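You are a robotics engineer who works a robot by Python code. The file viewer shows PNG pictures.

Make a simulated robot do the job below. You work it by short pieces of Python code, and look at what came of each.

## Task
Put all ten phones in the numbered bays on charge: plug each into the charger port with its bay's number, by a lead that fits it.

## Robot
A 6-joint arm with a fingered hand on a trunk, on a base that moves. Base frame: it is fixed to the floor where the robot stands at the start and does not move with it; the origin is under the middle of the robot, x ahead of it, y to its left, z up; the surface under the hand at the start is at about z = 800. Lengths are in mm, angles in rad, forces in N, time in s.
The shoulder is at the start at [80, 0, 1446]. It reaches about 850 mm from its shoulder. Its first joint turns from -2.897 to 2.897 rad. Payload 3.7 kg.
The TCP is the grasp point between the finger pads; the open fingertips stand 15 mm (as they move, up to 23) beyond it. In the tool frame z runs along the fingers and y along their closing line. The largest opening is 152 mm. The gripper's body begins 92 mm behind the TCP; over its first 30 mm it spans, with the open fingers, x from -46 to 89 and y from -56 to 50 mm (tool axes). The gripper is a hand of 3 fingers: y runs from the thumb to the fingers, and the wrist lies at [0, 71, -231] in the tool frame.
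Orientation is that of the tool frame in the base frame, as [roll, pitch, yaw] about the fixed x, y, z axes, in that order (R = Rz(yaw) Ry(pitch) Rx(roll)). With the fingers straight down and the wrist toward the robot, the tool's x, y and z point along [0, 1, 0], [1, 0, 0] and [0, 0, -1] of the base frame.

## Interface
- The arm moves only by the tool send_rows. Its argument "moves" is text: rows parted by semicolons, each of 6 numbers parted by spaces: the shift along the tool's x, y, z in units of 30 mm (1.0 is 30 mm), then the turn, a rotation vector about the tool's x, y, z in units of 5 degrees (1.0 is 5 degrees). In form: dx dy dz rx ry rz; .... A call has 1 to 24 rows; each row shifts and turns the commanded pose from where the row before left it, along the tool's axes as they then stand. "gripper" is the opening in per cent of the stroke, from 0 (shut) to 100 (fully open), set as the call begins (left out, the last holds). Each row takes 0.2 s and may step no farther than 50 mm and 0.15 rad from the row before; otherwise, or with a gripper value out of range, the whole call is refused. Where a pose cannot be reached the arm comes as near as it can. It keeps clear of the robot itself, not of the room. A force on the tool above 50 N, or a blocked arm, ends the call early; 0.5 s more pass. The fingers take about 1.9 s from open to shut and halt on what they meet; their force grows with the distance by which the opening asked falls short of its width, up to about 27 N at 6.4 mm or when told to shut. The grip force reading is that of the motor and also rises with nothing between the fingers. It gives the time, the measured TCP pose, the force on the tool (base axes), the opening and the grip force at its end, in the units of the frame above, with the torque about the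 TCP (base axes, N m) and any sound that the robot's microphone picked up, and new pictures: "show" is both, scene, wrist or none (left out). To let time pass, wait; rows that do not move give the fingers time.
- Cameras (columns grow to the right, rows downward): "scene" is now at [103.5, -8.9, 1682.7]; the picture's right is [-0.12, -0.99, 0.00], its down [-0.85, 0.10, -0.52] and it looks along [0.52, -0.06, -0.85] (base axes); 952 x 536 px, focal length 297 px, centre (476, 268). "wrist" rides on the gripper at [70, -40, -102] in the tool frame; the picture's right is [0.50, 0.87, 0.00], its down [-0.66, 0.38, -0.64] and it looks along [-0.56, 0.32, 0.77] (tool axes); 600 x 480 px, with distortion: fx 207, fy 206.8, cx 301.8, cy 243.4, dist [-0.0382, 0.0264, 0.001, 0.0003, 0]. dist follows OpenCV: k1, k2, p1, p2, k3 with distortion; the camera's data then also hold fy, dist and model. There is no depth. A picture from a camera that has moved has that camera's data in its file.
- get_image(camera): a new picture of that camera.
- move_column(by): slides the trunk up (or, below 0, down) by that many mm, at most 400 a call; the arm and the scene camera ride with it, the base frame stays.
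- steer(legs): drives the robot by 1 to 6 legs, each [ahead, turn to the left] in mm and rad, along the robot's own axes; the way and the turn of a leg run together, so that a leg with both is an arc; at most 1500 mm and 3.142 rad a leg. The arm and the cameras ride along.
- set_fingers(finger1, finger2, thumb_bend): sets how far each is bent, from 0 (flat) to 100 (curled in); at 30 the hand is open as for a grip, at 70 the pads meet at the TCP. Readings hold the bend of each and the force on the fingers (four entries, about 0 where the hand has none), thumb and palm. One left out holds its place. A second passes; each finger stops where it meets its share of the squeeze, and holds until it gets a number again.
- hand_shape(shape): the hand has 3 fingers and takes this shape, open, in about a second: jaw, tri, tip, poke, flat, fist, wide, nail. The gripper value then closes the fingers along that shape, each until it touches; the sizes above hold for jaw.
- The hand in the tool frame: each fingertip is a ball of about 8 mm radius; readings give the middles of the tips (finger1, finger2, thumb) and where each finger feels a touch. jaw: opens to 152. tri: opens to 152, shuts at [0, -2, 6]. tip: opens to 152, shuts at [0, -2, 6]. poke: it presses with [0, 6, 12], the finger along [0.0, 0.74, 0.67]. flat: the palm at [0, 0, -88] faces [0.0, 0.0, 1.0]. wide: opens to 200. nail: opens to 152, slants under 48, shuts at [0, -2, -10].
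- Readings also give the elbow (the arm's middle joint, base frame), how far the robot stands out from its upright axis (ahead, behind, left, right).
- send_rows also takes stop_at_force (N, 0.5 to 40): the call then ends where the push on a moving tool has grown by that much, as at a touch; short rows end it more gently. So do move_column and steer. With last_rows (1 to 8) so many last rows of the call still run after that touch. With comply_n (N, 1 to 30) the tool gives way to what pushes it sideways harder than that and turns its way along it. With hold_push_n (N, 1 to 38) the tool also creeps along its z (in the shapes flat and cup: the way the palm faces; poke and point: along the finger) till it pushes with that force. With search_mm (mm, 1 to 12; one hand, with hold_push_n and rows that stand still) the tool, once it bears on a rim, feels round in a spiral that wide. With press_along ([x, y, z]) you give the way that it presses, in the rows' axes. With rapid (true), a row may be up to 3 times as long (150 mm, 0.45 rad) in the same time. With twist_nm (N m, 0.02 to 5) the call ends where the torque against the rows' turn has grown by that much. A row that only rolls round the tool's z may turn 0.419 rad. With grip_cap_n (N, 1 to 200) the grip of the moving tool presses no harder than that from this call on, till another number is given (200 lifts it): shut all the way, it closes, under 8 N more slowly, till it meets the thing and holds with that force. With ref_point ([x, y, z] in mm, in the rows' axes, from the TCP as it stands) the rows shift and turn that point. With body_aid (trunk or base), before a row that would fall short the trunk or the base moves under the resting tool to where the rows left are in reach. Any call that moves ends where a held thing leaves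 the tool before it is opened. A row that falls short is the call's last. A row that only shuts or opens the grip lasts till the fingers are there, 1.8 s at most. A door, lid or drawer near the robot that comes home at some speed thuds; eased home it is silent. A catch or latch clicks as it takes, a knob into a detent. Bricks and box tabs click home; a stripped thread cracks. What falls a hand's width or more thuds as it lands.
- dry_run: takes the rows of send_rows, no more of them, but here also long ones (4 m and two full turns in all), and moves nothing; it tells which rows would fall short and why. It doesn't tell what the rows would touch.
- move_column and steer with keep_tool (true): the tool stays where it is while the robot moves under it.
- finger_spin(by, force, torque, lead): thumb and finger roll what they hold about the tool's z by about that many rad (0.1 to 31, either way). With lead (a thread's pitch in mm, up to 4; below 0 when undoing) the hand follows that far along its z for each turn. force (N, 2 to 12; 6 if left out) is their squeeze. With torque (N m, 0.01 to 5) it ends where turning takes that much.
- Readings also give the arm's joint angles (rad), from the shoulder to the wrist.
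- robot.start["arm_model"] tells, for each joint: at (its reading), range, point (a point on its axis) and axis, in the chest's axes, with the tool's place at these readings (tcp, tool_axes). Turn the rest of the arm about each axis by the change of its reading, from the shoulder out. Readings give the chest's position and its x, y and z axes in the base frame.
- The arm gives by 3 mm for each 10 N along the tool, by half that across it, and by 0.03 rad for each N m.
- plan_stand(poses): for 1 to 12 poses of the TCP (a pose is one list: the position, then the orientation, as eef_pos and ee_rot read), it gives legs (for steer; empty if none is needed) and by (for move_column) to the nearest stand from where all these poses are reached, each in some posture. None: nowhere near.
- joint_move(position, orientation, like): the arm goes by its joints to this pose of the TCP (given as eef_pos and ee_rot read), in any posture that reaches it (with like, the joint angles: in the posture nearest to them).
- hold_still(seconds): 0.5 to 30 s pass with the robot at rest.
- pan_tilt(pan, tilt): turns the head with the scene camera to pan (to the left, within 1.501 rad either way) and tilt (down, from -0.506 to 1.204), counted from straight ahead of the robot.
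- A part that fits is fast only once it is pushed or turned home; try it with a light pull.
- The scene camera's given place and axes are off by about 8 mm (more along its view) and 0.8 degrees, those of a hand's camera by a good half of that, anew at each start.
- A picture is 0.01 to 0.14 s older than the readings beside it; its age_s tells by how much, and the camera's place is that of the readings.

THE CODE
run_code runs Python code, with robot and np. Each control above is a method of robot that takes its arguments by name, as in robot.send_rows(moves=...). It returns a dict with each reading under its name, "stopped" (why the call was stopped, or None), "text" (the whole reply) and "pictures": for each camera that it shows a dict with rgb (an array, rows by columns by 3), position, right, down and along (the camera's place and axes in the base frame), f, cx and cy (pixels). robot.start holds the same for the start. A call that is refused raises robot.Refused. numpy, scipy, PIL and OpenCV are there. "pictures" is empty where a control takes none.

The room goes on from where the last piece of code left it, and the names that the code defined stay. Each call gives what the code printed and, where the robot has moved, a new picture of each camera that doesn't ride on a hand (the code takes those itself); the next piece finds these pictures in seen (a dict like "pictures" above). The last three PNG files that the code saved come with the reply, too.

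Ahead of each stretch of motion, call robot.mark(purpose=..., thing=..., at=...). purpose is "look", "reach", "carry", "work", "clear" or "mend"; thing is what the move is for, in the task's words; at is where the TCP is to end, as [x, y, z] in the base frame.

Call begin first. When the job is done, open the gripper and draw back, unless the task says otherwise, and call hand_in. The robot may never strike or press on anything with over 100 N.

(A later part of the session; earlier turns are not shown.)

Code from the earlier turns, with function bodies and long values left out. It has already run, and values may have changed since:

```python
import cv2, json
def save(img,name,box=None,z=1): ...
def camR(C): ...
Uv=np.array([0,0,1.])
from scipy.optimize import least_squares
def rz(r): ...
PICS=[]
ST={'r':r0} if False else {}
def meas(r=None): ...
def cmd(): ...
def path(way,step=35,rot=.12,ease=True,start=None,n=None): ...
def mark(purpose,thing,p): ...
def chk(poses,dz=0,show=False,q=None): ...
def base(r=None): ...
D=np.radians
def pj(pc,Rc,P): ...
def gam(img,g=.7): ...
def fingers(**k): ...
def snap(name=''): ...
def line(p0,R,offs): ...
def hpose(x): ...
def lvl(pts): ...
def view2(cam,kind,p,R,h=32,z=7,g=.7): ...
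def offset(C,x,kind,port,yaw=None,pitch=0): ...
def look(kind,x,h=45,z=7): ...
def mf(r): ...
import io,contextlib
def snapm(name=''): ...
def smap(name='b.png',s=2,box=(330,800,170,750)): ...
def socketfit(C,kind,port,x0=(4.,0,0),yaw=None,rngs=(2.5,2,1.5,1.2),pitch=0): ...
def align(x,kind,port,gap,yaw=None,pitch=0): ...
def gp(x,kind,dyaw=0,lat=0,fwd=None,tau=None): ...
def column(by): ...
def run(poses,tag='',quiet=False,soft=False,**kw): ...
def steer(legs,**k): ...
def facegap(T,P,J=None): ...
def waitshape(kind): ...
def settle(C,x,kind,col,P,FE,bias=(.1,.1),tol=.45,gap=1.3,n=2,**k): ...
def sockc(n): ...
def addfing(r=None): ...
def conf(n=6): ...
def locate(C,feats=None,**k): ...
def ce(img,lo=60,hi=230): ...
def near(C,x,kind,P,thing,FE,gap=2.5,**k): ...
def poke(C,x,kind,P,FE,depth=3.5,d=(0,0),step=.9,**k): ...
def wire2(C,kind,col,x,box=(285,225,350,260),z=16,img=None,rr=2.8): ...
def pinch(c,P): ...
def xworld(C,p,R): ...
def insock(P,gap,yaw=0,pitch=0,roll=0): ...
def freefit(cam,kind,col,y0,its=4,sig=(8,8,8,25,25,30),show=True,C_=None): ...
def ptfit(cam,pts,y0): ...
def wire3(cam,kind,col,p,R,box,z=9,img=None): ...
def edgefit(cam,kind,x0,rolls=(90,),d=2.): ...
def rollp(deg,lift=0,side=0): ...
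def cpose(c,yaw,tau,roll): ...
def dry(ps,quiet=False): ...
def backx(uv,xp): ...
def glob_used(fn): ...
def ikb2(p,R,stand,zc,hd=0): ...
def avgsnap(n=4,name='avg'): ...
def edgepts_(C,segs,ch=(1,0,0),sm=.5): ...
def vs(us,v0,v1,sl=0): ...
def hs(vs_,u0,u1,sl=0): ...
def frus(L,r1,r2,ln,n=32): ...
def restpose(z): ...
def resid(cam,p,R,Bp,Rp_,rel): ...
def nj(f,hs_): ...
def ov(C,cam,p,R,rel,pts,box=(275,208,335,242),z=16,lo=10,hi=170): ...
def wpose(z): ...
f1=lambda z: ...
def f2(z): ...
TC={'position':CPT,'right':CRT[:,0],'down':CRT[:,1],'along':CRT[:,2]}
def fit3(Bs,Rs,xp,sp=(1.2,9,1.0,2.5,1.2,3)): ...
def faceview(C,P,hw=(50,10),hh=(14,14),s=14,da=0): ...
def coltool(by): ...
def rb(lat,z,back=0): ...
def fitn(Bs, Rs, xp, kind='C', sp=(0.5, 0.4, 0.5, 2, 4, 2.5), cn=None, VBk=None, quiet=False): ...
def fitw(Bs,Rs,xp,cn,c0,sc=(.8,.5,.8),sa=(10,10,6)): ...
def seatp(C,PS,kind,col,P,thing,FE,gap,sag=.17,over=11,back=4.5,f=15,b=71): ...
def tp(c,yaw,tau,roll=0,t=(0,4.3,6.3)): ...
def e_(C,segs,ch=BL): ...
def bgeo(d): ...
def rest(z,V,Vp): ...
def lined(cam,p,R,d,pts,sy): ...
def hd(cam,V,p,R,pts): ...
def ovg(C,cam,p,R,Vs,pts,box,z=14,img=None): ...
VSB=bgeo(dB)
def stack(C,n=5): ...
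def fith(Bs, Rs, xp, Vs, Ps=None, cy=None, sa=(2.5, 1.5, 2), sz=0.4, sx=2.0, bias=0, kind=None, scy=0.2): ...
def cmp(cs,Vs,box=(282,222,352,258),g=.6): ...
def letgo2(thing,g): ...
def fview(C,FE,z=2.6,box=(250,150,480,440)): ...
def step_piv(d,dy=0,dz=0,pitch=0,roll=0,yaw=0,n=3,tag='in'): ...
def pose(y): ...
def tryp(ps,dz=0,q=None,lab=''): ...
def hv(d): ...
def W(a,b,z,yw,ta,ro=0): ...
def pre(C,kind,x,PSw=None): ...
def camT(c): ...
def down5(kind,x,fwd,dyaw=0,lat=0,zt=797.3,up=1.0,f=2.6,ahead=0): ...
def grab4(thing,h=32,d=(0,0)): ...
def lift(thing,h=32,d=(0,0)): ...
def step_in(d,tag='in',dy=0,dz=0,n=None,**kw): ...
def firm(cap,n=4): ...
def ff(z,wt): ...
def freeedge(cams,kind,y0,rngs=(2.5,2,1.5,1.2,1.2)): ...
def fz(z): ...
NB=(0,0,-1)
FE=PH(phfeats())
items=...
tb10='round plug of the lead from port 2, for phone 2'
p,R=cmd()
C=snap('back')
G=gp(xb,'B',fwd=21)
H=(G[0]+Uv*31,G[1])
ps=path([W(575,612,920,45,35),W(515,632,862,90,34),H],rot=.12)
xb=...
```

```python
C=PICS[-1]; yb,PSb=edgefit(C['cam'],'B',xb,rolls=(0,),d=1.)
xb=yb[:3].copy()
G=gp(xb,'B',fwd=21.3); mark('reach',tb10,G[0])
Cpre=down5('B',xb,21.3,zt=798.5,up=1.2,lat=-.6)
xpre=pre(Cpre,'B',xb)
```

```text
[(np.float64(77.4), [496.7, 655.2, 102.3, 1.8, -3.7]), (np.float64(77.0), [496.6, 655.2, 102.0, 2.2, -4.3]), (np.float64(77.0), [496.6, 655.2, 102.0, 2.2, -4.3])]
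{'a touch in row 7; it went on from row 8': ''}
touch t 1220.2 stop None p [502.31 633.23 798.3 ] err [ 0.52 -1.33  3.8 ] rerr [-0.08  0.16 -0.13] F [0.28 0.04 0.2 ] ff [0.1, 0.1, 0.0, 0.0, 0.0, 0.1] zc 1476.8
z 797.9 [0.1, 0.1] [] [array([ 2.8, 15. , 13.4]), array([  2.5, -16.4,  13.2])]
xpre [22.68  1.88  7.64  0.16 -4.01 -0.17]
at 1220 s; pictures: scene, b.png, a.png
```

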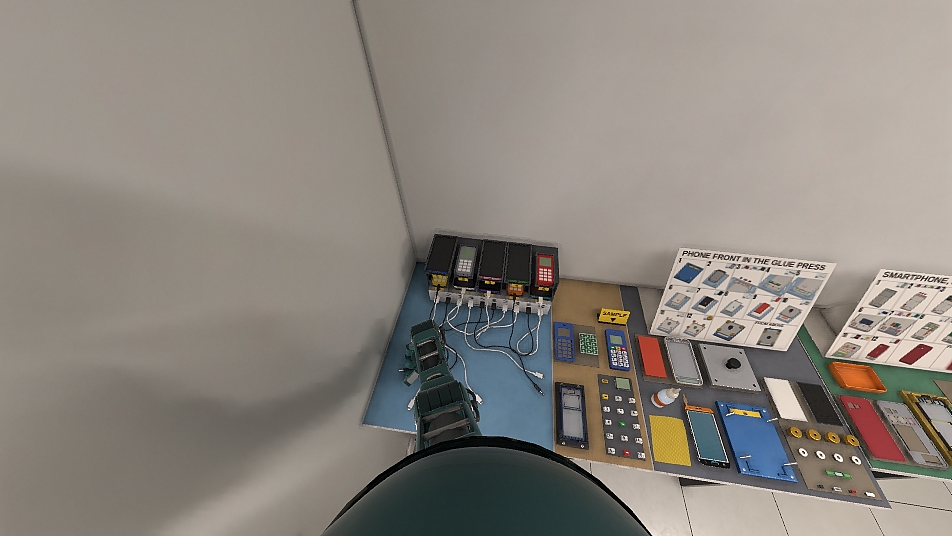

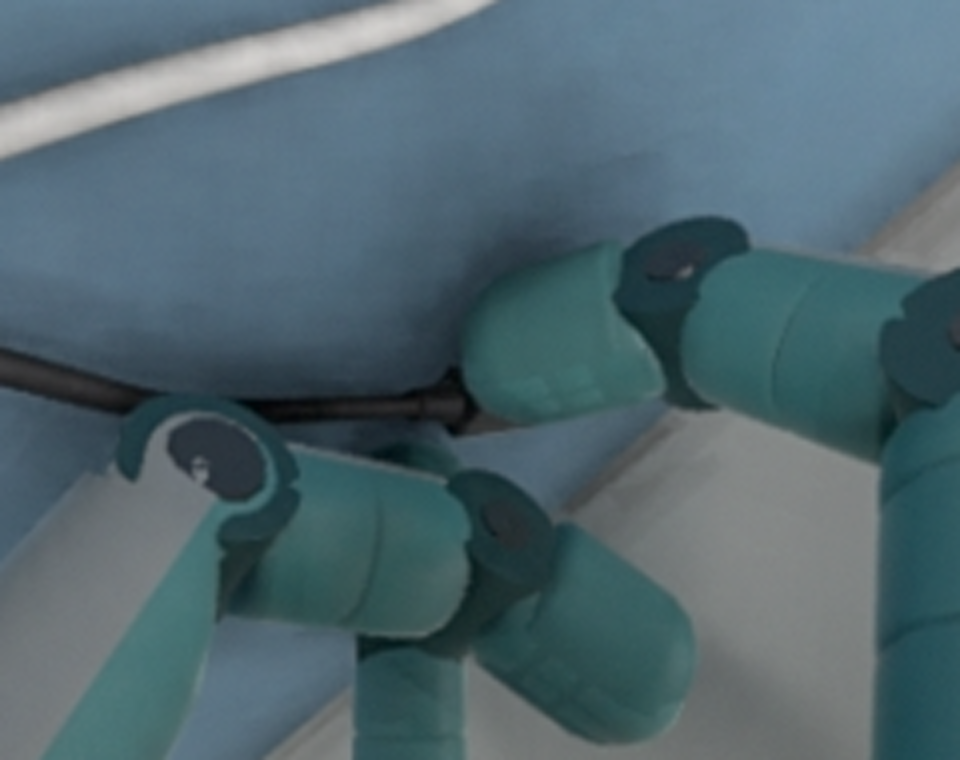

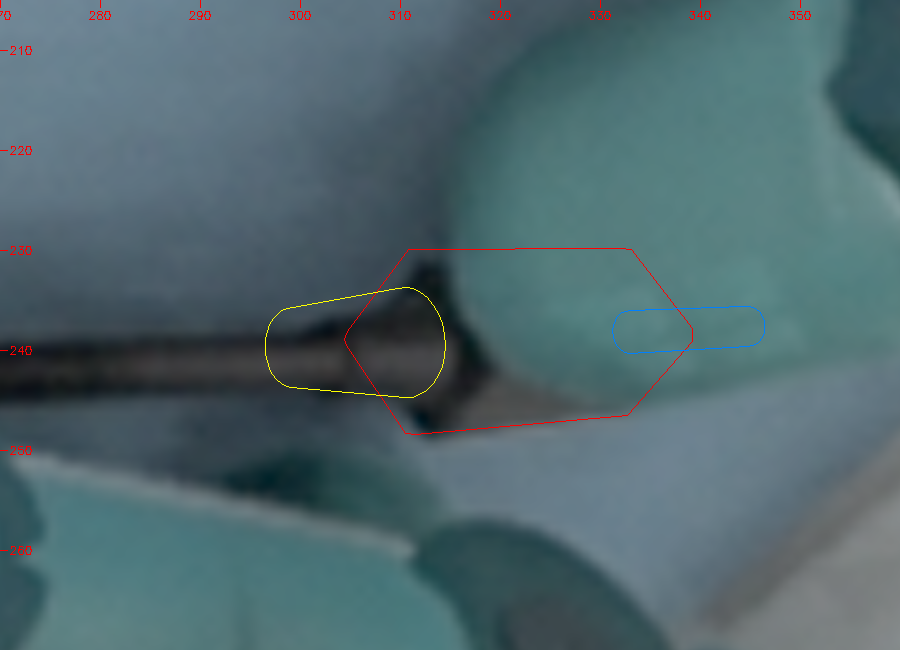

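```python
Cs=stack(Cpre,6)
box=np.array([280,222,345,262])
Bs=np.r_[e_(Cs,vs([314,317,320,323,326],252,246),NB),e_(Cs,hs([246.8],307,314),NB),e_(Cs,hs([232.5,234],307,313),NB)]
Rs=np.r_[e_(Cs,vs([303,305,307],234,240),NB),e_(Cs,vs([303,305,307],248,243),NB)]
print(Bs,Rs)
for zz in (6.2,7.0,7.6):
    def fz(z):
        xx=np.r_[z[0],z[1],zz,z[2],-4,0]; p,R=hpose(xx); return np.r_[(hd(TC,VSB[0],p,R,Bs)+.15)/.25,(hd(TC,VSB[2],p,R,Rs)+.15)/.3,(z[2])/2]
    so=least_squares(fz,[25,0,0],jac=nj(fz,[.1,.1,.3]),loss='soft_l1'); print(zz,so.x,so.fun.round(1))
xx=np.r_[so.x[0],so.x[1],zz,so.x[2],-4,0]
save(ovg(Cs,TC,*hpose(xx),VSB,np.r_[Bs,Rs],box,z=16,img=ce(Cs['rgb'],0,130)),'a.png')
```

```text
noise 1.9410124226592371
[[314.  248.7]
 [317.  248.5]
 [320.  248.1]
 [323.  247.5]
 [326.  247.2]
 [311.2 246.8]
 [310.9 232.5]
 [309.8 234. ]] [[303.  236.6]
 [305.  236.5]
 [307.  235.8]
 [303.  244.9]
 [305.  245. ]
 [307.  244.9]]
6.2 [26.24  0.28  2.01] [ 0.1  0.7  0.6 -0.3 -0.  -1.8  0.5  0.5  0.5 -0.6  0.3  0.4  0.4 -0.3  1. ]
7.0 [25.18  1.35  2.41] [-0.2  0.6  0.5 -0.3  0.  -1.2  0.5  0.6  0.3 -0.9 -0.   0.2  0.2 -0.4  1.2]
7.6 [24.37  2.15  2.71] [-0.3  0.5  0.5 -0.3  0.1 -0.8  0.4  0.6  0.1 -1.1 -0.3  0.1  0.2 -0.4  1.4]
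at 1220 s; pictures: a.png
```

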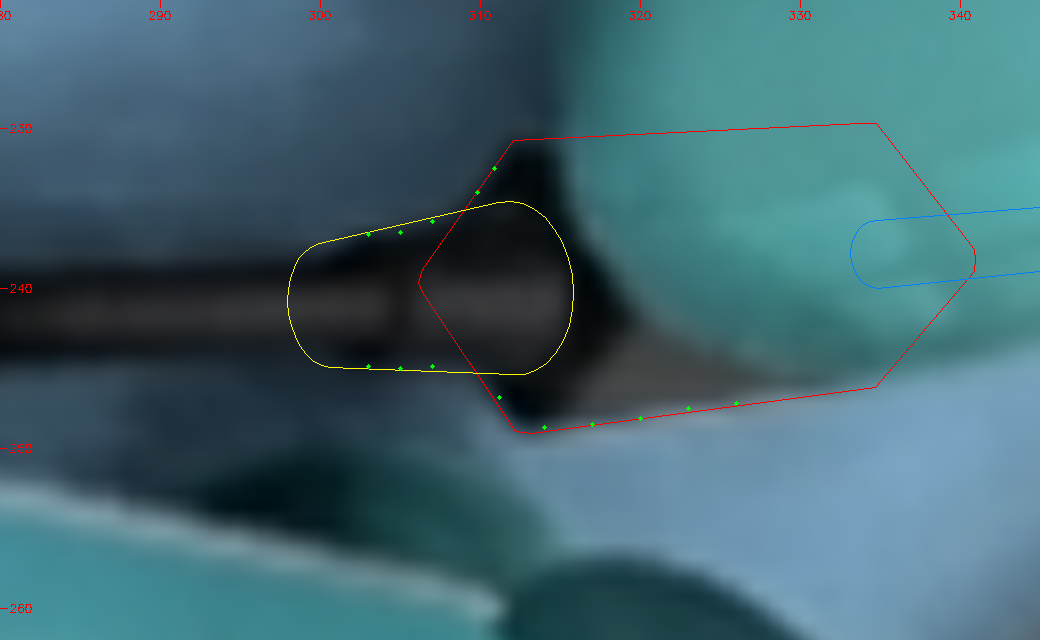

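```python
p,R=cmd(); m0=meas()[0]; print(p,m0)
f_=hv(102.3); l_=hv(192.3)
d=f_*2.9+l_*.8
r=run(line(p,R,[d*.5+[0,0,.2],d,d]),'shift',soft=True); print(meas()[0]-m0)
Cpre=snapm('down'); Cs=stack(Cpre,5)
xx=np.array([22.7,0,6.6,2,-4,0])
save(ovg(Cs,TC,*hpose(xx),VSB,[],box,z=16,img=ce(Cs['rgb'],0,130)),'a.png')
```

```text
[501.78 634.56 794.5 ] [502.31 633.23 798.3 ]
shift t 1221.0 stop None p [502.44 637.17 797.8 ] err [ 2.06 -0.05  3.3 ] rerr [-0.08  0.16 -0.13] F [-0.4  -0.19  0.1 ] ff [0.0, 0.0, 0.0, 0.0, 0.0, 0.0] zc 1476.8
[ 0.14  3.94 -0.5 ]
noise 2.091153921196737
at 1221 s; pictures: scene, a.png
```

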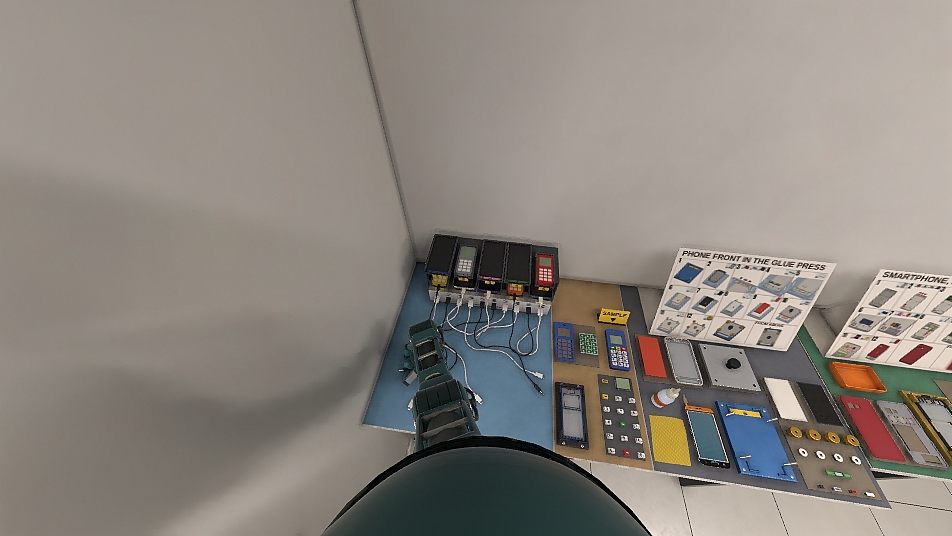

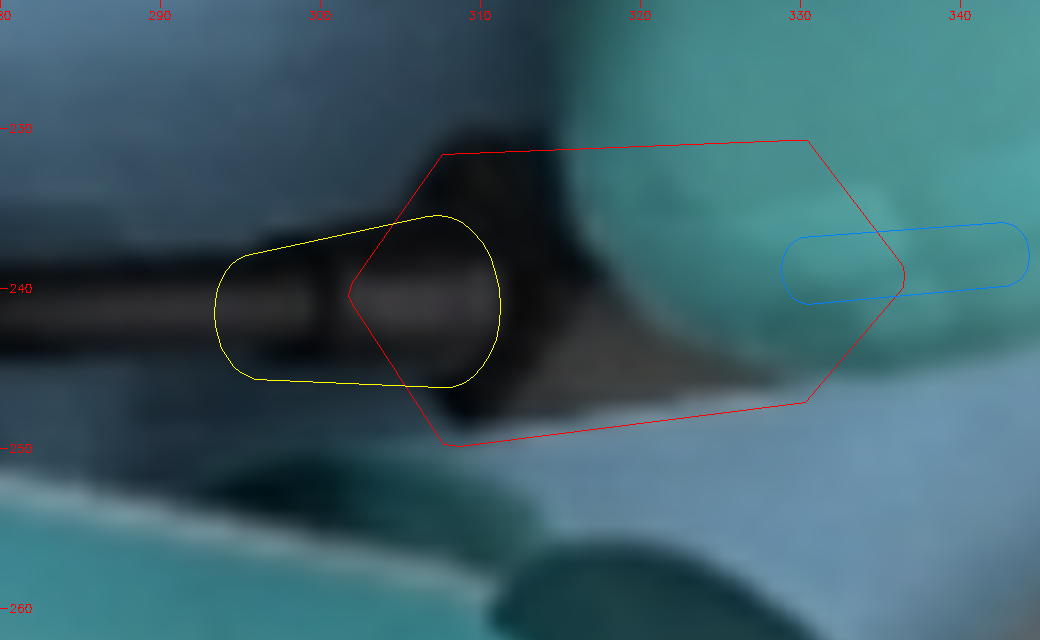

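```python
r=fingers(finger1=100,finger2=100)
print(lvl(r['fingertips'][:2]),lvl([q for q in r['touch'][:2] if q is not None]),mf(r))
C=snapm('closed'); Cc=stack(C,4)
xx=np.array([21.4,-.35,6.6,0,-4,0])
save(ovg(Cc,TC,*hpose(xx),VSB,[],box,z=16,img=ce(Cc['rgb'],0,130)),'a.png')
```

```text
fingers None [73.0, 73.0, 100.0] [(13.9, -10.9), (13.6, -11.4), (-28.4, -42.9)] [14.1, 14.1, 0.0, 0.0, 0.0, 0.0]
[array([ 0.4, 12.2, 12.8]), array([  0.2, -11.8,  13.3])] [array([5.6, 3.6, 7.4]), array([ 5.1, -5.8,  7.3])] [-0.33  0.06  0.19]
noise 2.9000306541997625
at 1222 s; pictures: scene, a.png
```

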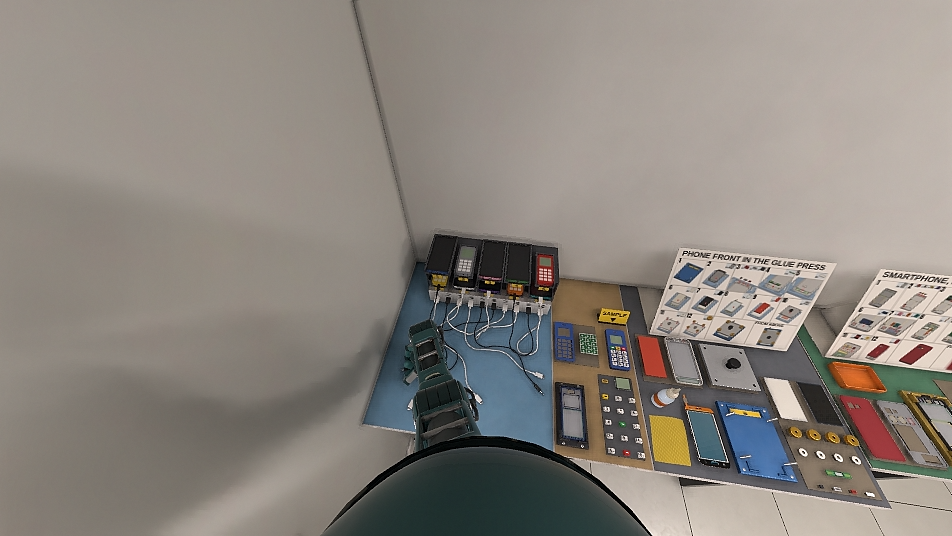

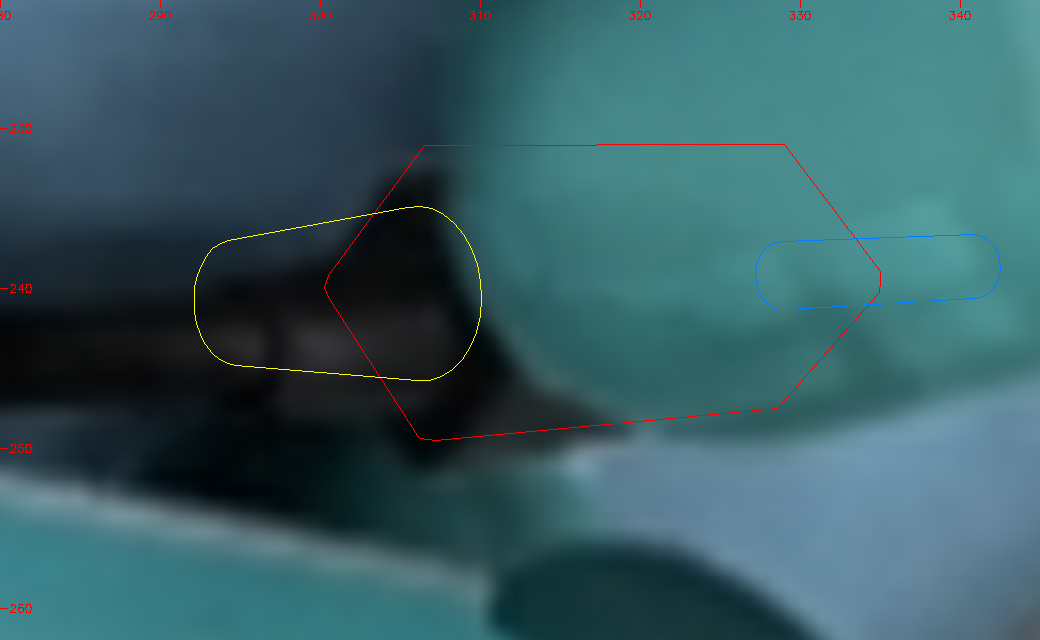

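```python
C=lift(tb10,d=(3,-8)); Cs=stack(C,8)
save(np.vstack([ovg(c,TC,*hpose(xx),VSB,[],np.array([275,225,335,258]),z=16,img=ce(c['rgb'],0,150)) for c in (Cc,Cs)]),'a.png')
print(conf())
```

```text
lift t 1223.3 stop None p [504.29 630.56 830.3 ] err [0.9  1.34 3.8 ] rerr [-0.06  0.05 -0.19] F [-0.32  0.24  0.  ] ff [14.2, 14.1, 0.1, 0.0, 0.1, 0.0] zc 1476.8
[array([ 0.4, 12.2, 12.8]), array([  0.2, -11.8,  13.3])] [array([5.3, 4.1, 7. ]), array([ 5.5, -5.7,  7.7])]
noise 1.814549370199218
(array([ 5.38, -0.38,  7.35]), np.float64(0.165))
at 1223 s; pictures: scene, a.png
```

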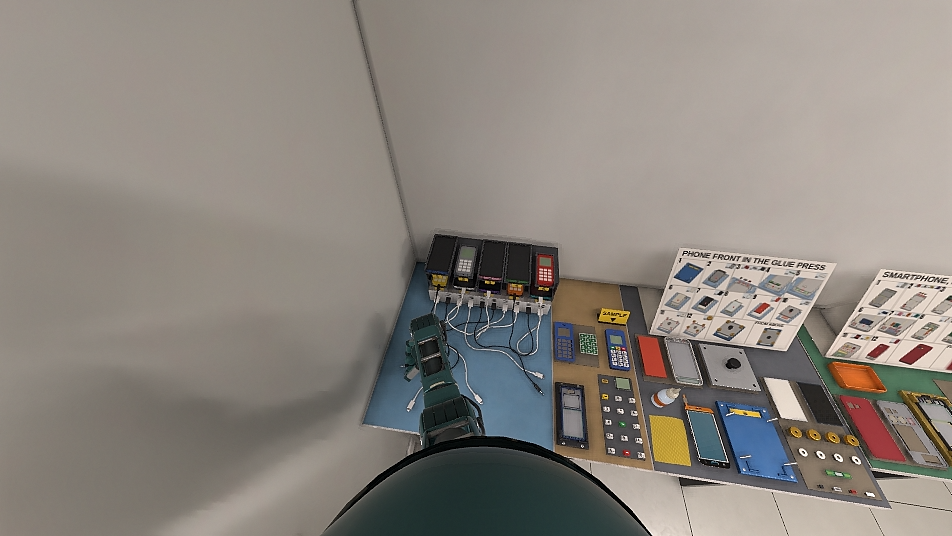

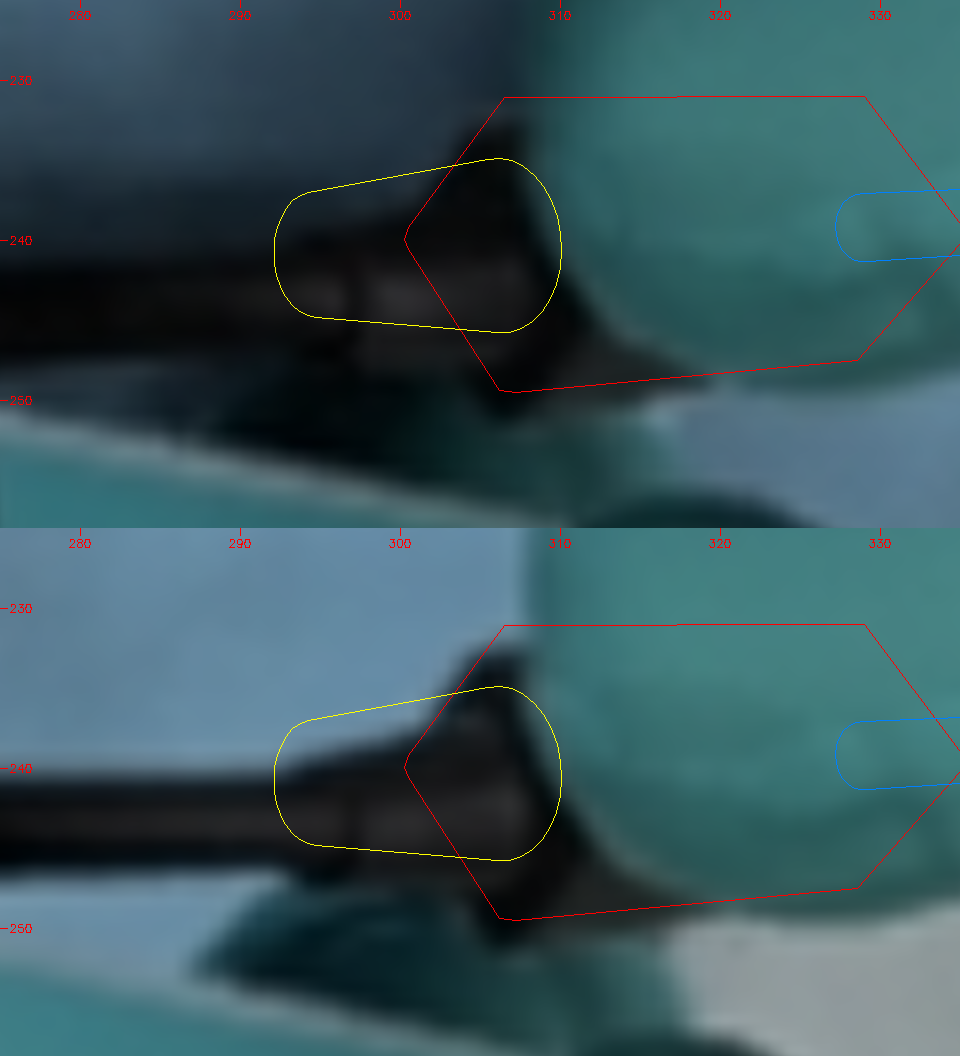

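```python
Bs=np.r_[e_(Cs,vs([317,318.5],253,247),(-1,0,0)),e_(Cs,hs([234.3,235.5],299,306),NB),e_(Cs,vs([305.5,306.5],230,235),NB),e_(Cs,vs([307,309],254,248),(0,-1,0)),e_(Cs,hs([249.3],301,308),(0,-1,0))]
Rs=np.r_[e_(Cs,vs([295,297,299,301],235,242),NB)]
Ks=np.r_[e_(Cs,vs([284,288,291],237,243),NB),e_(Cs,vs([284,288,291],250,244),NB)]
print(Bs,Rs,Ks)
xp0=np.array([21.4,-.4,7.2,0,-5,0])
x=fith(Bs,Rs,xp0,VSB,sa=(1.5,4,4),bias=-.15,sz=.8)
save(ovg(Cs,TC,*hpose(x),VSB,np.r_[Bs,Rs,Ks],np.array([275,225,335,258]),z=16,img=ce(Cs['rgb'],0,150)),'a.png')
p_,R_=hpose(x); print(pj(TC['position'],camR(TC),np.array([p_-R_[:,0]*s for s in (29,33,37)])))
```

```text
[[317.  249.6]
 [318.5 249.5]
 [303.6 234.3]
 [302.7 235.5]
 [305.5 232.6]
 [306.5 232.5]
 [307.  251.3]
 [309.  249.7]
 [304.6 249.3]] [[295.  239.3]
 [297.  238.6]
 [299.  238.4]
 [301.  237.6]] [[284.  240.4]
 [288.  240.4]
 [291.  240.3]
 [284.  246.6]
 [288.  246.5]
 [291.  246.4]]
[19.51 -0.19  6.92  0.27 -7.12 -5.58 -0.11] tip [33.4  -0.12  5.18] [0.39 0.75 0.68] was [35.35 -0.4   5.98] [ 0.1  0.3  0.   0.2  0.1  0.2  0.1 -1.1 -0.1 -0.1  0.  -0.3 -0. ] [ 0.9  0.  -0.1  0.2 -0.5 -1.4  0.3]
[[295.33 243.3 ]
 [289.98 243.96]
 [284.35 244.66]]
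at 1223 s; pictures: a.png
```

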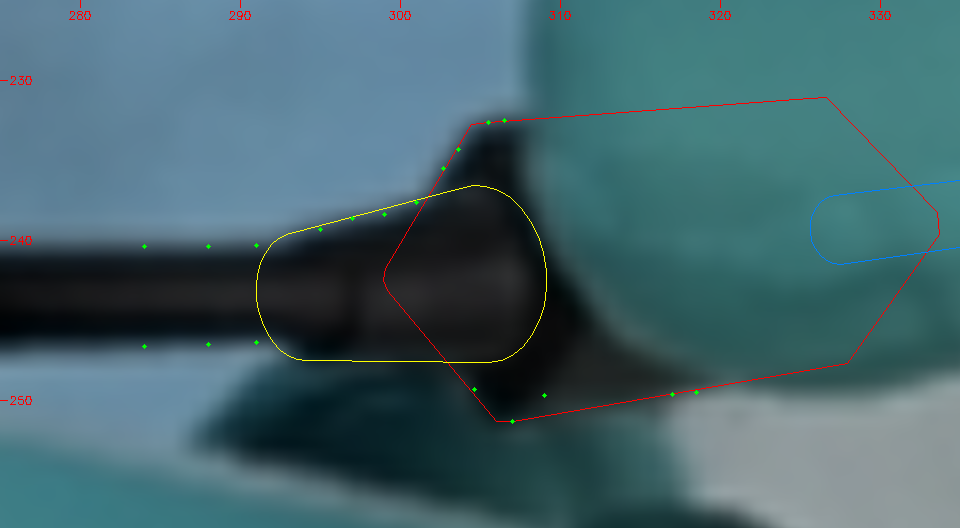

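```python
x[5]=0; x[4]=-6.5; x[2]=7.05; xl=x.copy(); Cl=Cs; P=sockc(2)
T=align(x,'B',P,14); print(T[0],P,facegap(align(x,'B',P,-14),P))
ps=path([W(530,610,878,78,37),W(590,560,932,38,41),W(660,520,970,8,44),T],step=33,rot=.12)
print(len(ps),chk(ps)[:2])
if dry(ps):
    mark('carry',tb10,T[0]); r=run(ps,'carry'); addfing(r)
    print(r['bend'],lvl(r['fingertips'][:2]),lvl(r['touch'][:2]))
    C=snap('front2'); locate(C,FE); offset(C,x,'B',P)
    Cs=stack(C,6)
    save(np.vstack([ovg(c,TC,*hpose(x),VSB,[],np.array([275,225,335,258]),z=16,img=ce(c['rgb'],0,170)) for c in (Cl,Cs)]),'a.png'); save(gam(Cs['rgb'],.8),'b.png',z=2)
```

```text
[702.3  510.57 970.64] [748.89 509.84 979.85] [[np.float64(3.8), np.float64(11.2)], [np.float64(4.2), np.float64(11.6)]]
18 (np.float64(0.234), np.float64(0.0))
dry: ok
carry t 1227.4 stop None p [704.7  508.52 973.8 ] err [ 2.4  -2.05  3.16] rerr [-0.09  0.14 -0.03] F [-0.82  0.25  0.1 ] ff [14.0, 13.9, 0.0, 0.0, 0.0, 0.1] zc 1476.8
[73.0, 73.0, 100.0] [array([ 0.4, 12.2, 12.8]), array([  0.2, -11.8,  13.3])] [array([5.1, 4.1, 7.2]), array([ 5. , -5.5,  8.5])]
locate2 [0.32 0.22 1.02 0.16 0.13 0.02] sd [0.14 0.07 0.06] med 0.34 [('L1', 34), ('S1', 20), ('L2', 8), ('L4', 11), ('S4', 14), ('L5', 9), ('L6', 29), ('L7', 19), ('L8', 24), ('P2', 9), ('D3', 37), ('D4', 31), ('D5', 23), ('D6', 17), ('D1', 26), ('D2', 44)]
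tip-port (fwd,left,up) [-12.6   -1.01   3.48] angle (roll,-pitch,yaw) [0.11 0.21 0.01]
noise 1.7339753945581973
at 1227 s; pictures: scene, a.png, b.png
```

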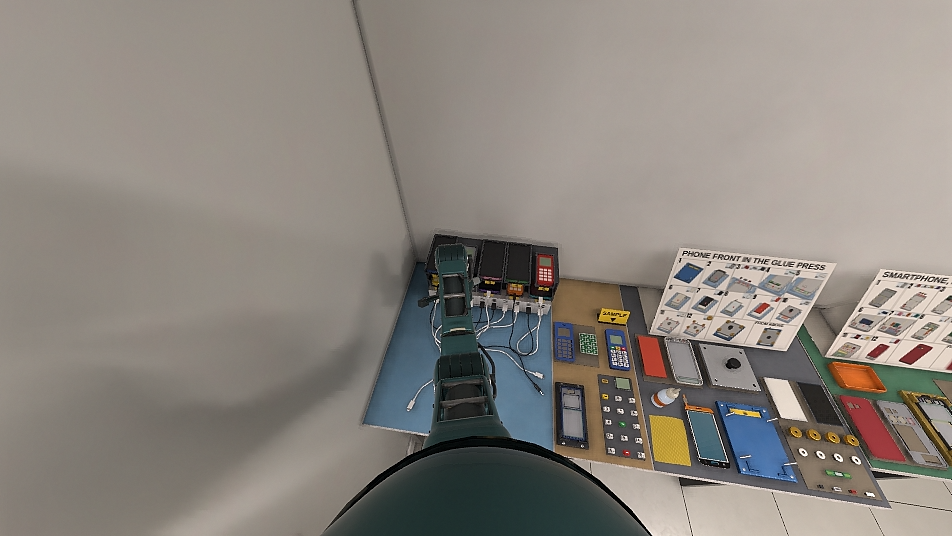

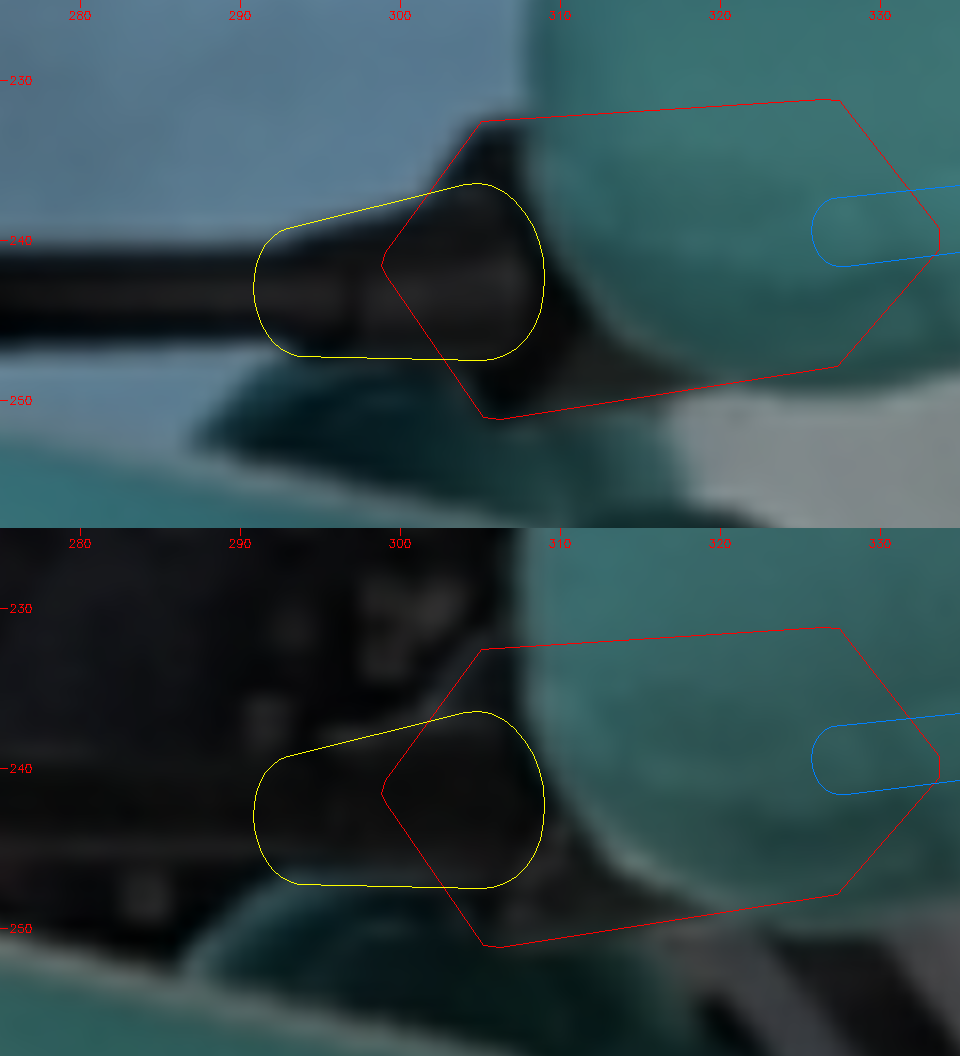

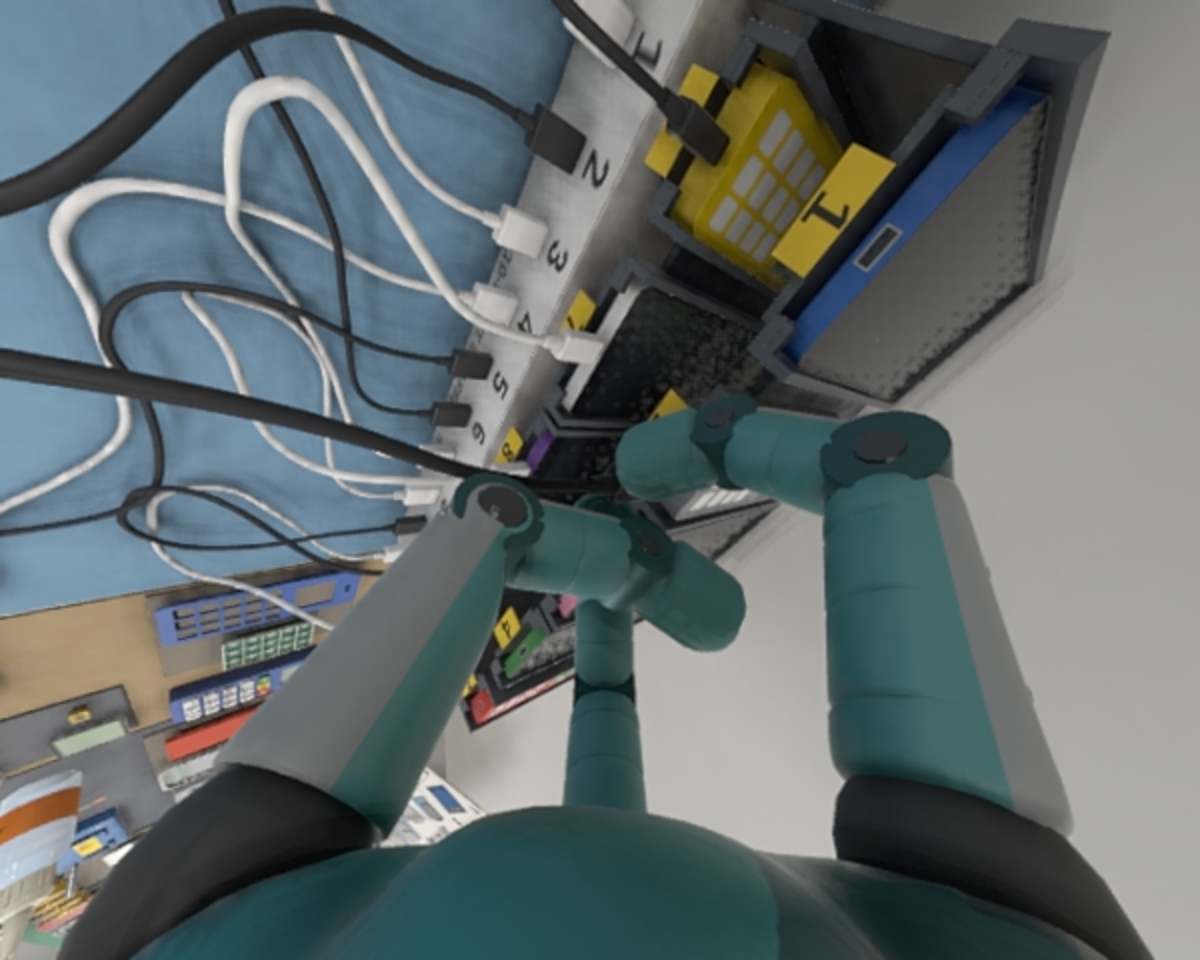

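```python
Cs=stack(C,14)
im=cv2.GaussianBlur(Cs['rgb'].astype(np.float32),(0,0),.3)
b_=np.array([270,225,330,258])
a1=ovg(Cs,TC,*hpose(x),VSB,[],b_,z=16,img=ce(im,2,40))
x2=x.copy(); x2[4]=-3.7; x2[2]+=14*np.sin(D(2.8))
a2=ovg(Cs,TC,*hpose(x2),VSB,[],b_,z=16,img=ce(im,2,40))
save(np.vstack([a1,a2]),'a.png')
for u in (278,282,286,290,294): print(u,im[236:249,u].mean(1).round(0))
with contextlib.redirect_stdout(io.StringIO()): y6,PS6=socketfit(C,'B',sockc(6),(0.3,0,0),rngs=(2.5,1.8,1.2))
print(y6); save(view2(C['cam'],'B',*PS6,h=40,z=9),'b.png')
```

```text
noise 6.446934022395875
278 [14. 14. 16. 19. 11.  8.  7.  8. 12. 17. 11.  9. 10.]
282 [11. 12. 12. 13. 11.  9.  7.  7. 11. 18. 11.  9.  8.]
286 [11.  9. 10. 11. 12. 10.  8.  8. 13. 18. 12.  9. 10.]
290 [10. 11. 12. 12. 11. 10.  9.  7. 12. 18.  9.  7. 19.]
294 [ 6.  4.  5.  4.  7.  7.  8.  8. 10. 16. 19. 36. 36.]
[ 1.25  1.57 -1.98 -0.11  0.05  6.06]
at 1227 s; pictures: a.png, b.png
```

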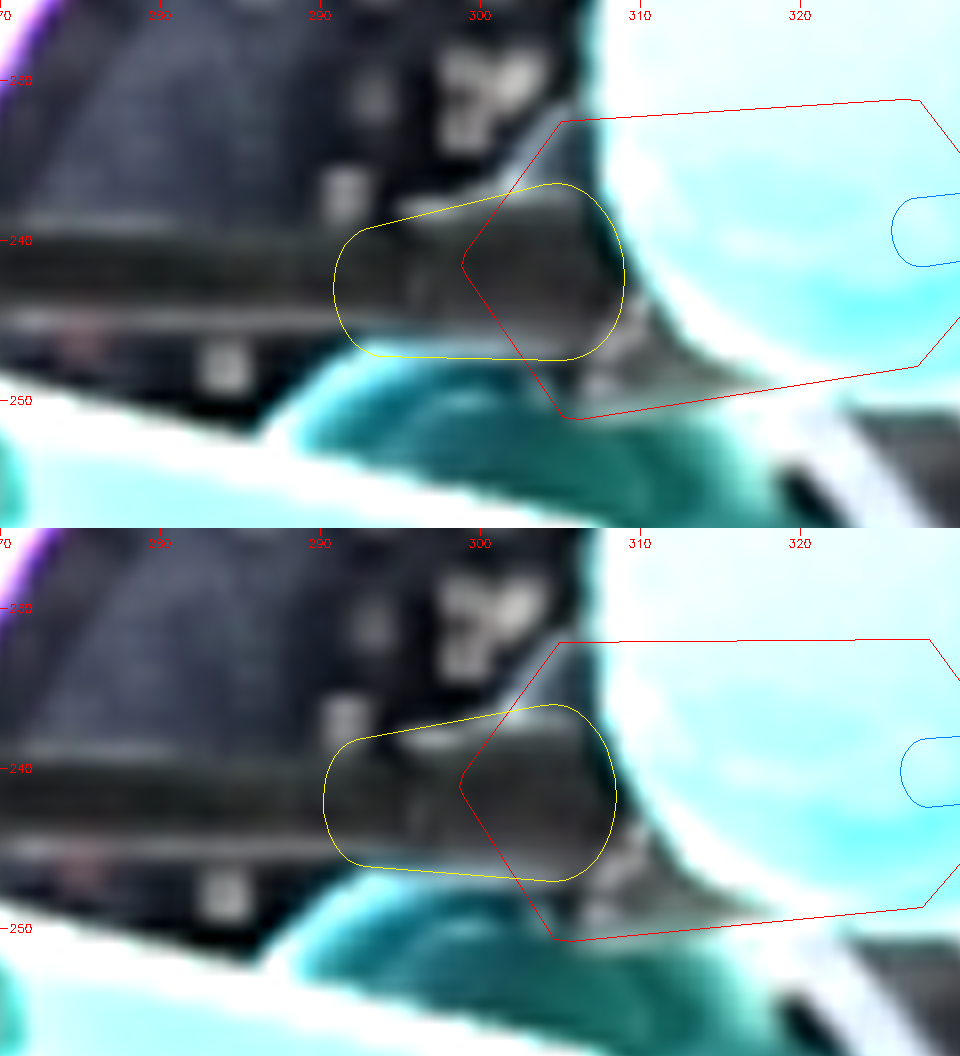

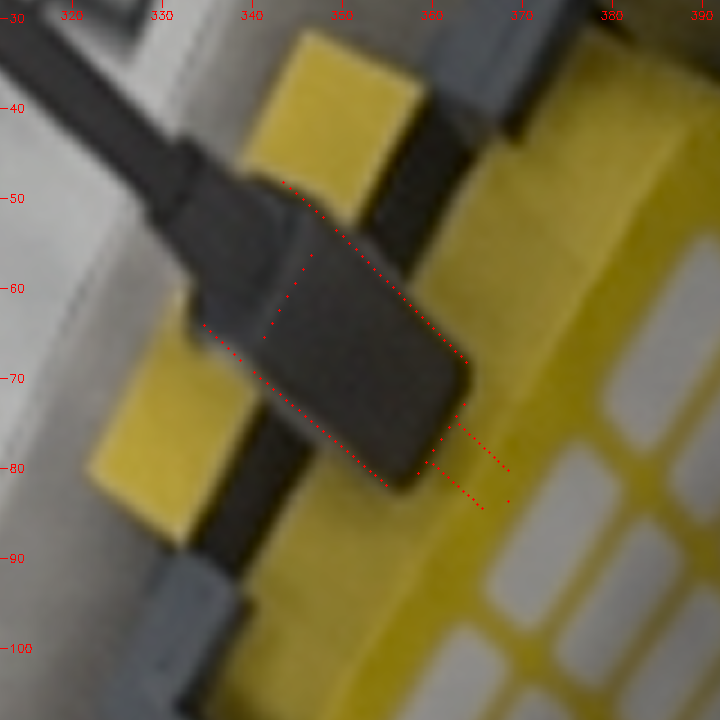

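```python
x=x2.copy()
C=near(C,x,'B',P,tb10,FE)
C,ok=settle(C,x,'B','k',P,FE,n=1,gap=1.3,tol=.8); print(ok,mf(ST['r']))
C1=stack(C,8)
def cmpd(cs,Vs,box=(275,225,340,258),lo=2,hi=70): save(np.vstack([ovg(c,TC,*hpose(x),Vs,[],np.array(box),z=14,img=ce(c['rgb'],lo,hi)) for c in cs]),'a.png')
cmpd((Cs,C1),VSB)
```

```text
locate2 [-0.45  0.26 -0.18  0.15  0.06  0.05] sd [0.14 0.06 0.07] med 0.32 [('L1', 36), ('S1', 20), ('L4', 11), ('S4', 14), ('L5', 6), ('L6', 28), ('L7', 19), ('L8', 22), ('P2', 9), ('D3', 37), ('D4', 28), ('D5', 20), ('D6', 16), ('D1', 23), ('D2', 44)]
tip-port (fwd,left,up) [-3.87  0.03 -0.6 ] angle (roll,-pitch,yaw) [ 0.22 -0.15 -0.07]
True [-0.59  0.71  0.2 ]
noise 1.088081415869931
at 1229 s; pictures: scene, a.png
```

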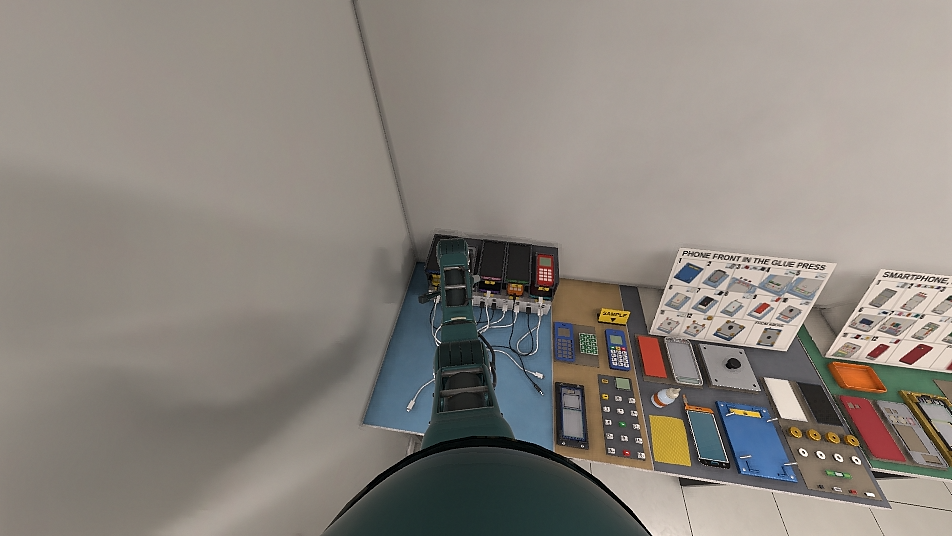

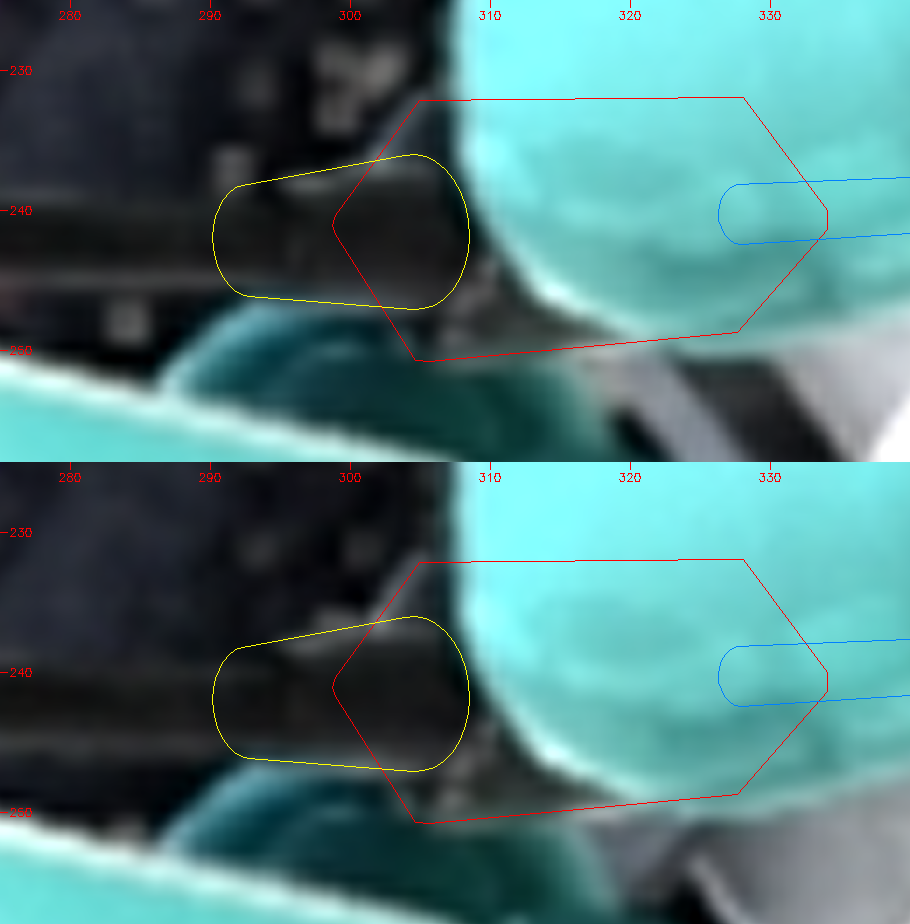

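```python
C=poke(C,x,'B',P,FE,depth=3.5,d=(-.3,.7))
C2=stack(C,8); cmpd((C1,C2),VSB)
```

```text
F [-0.23  0.09 -0.14] T [ 0.01  0.01 -0.01] acts at y,z [-10.  -8.]
None
locate2 [-0.55 -0.65  0.34  0.11  0.15  0.04] sd [0.11 0.06 0.06] med 0.35 [('L1', 36), ('S1', 20), ('L2', 8), ('S3', 8), ('L4', 11), ('S4', 14), ('L6', 28), ('L7', 19), ('L8', 19), ('P1', 5), ('P2', 9), ('D3', 37), ('D4', 21), ('D5', 20), ('D6', 14), ('D1', 24), ('D2', 44)]
tip-port (fwd,left,up) [ 4.24 -0.01 -0.24] angle (roll,-pitch,yaw) [ 0.22 -0.2  -0.06]
touch [array([1.1, 3.7, 9.4]), array([ 1.6, -5. , 10.2])] tips [array([-1.6, 10. , 13.6]), array([ -1.2, -10. ,  13.7])] [12.2, 12.1]
noise 3.5735946073248472
at 1231 s; pictures: scene, a.png
```

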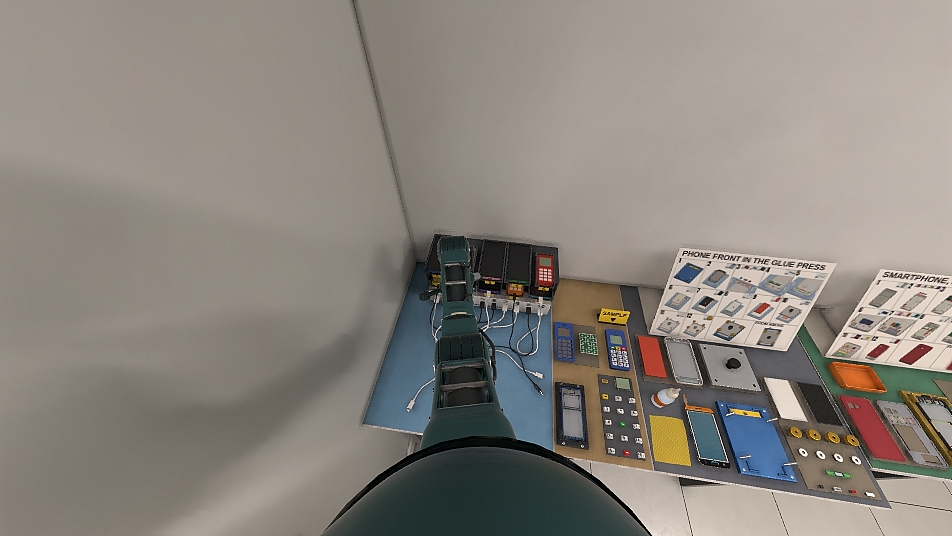

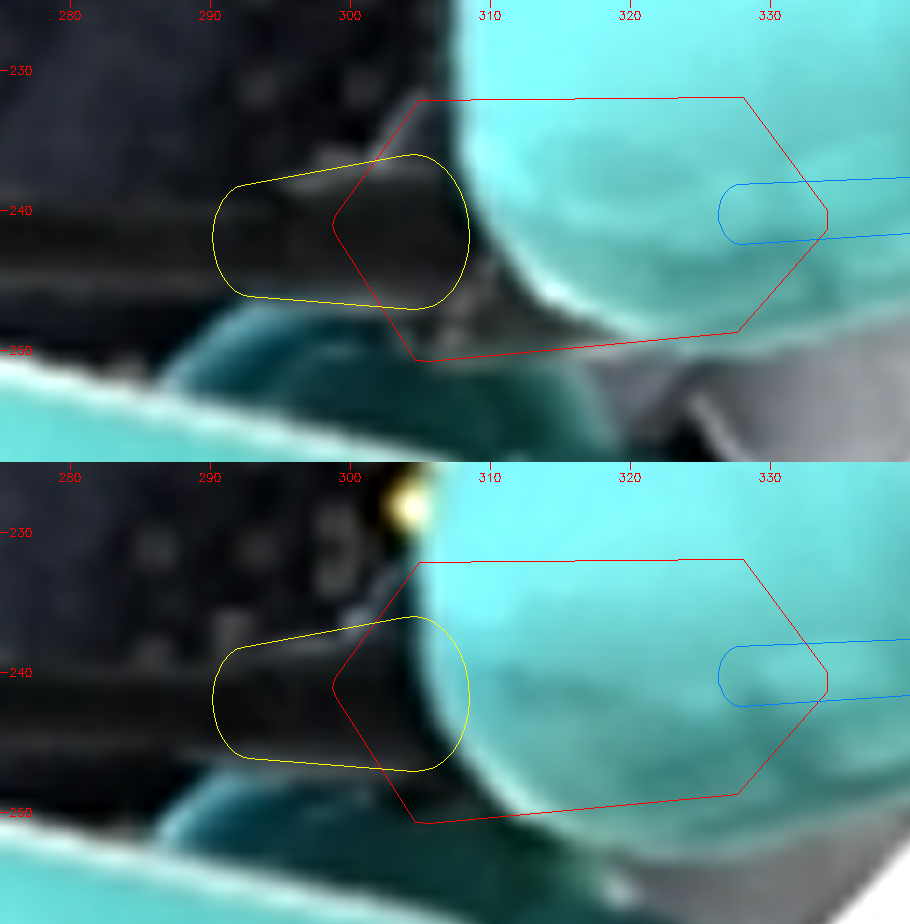

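```python
r=C2['r'] if 'r' in C2 else ST['r']; rr=PICS[-1]['r']; print(ST['r']['bend'],rr['bend'],lvl(rr['fingertips'][:2]),lvl(rr['touch'][:2]),rr['finger forces'],rz(rr))
C2=stack(C,16)
x3=x.copy(); x3[0]-=1.6
b_=np.array([275,222,335,258])
save(np.vstack([ovg(C1,TC,*hpose(x),VSB,[],b_,z=15,img=ce(C1['rgb'],2,40)),ovg(C2,TC,*hpose(x3),VSB,[],b_,z=15,img=ce(C2['rgb'],2,40))]),'a.png')
save(gam(C2['rgb'],.7)[150:330,220:440],'b.png',z=5)
```

```text
[74.0, 74.0, 100.0] [74.0, 74.0, 100.0] [array([-1.6, 10. , 13.6]), array([ -1.2, -10. ,  13.7])] [array([1.1, 3.7, 9.4]), array([ 1.6, -5. , 10.2])] [12.2, 12.1, 0.0, 0.0, 0.0, 0.0] [(11.4, -12.6), (11.6, -12.5), (-28.6, -42.2)]
noise 1.5352692663139753
at 1231 s; pictures: a.png, b.png
```

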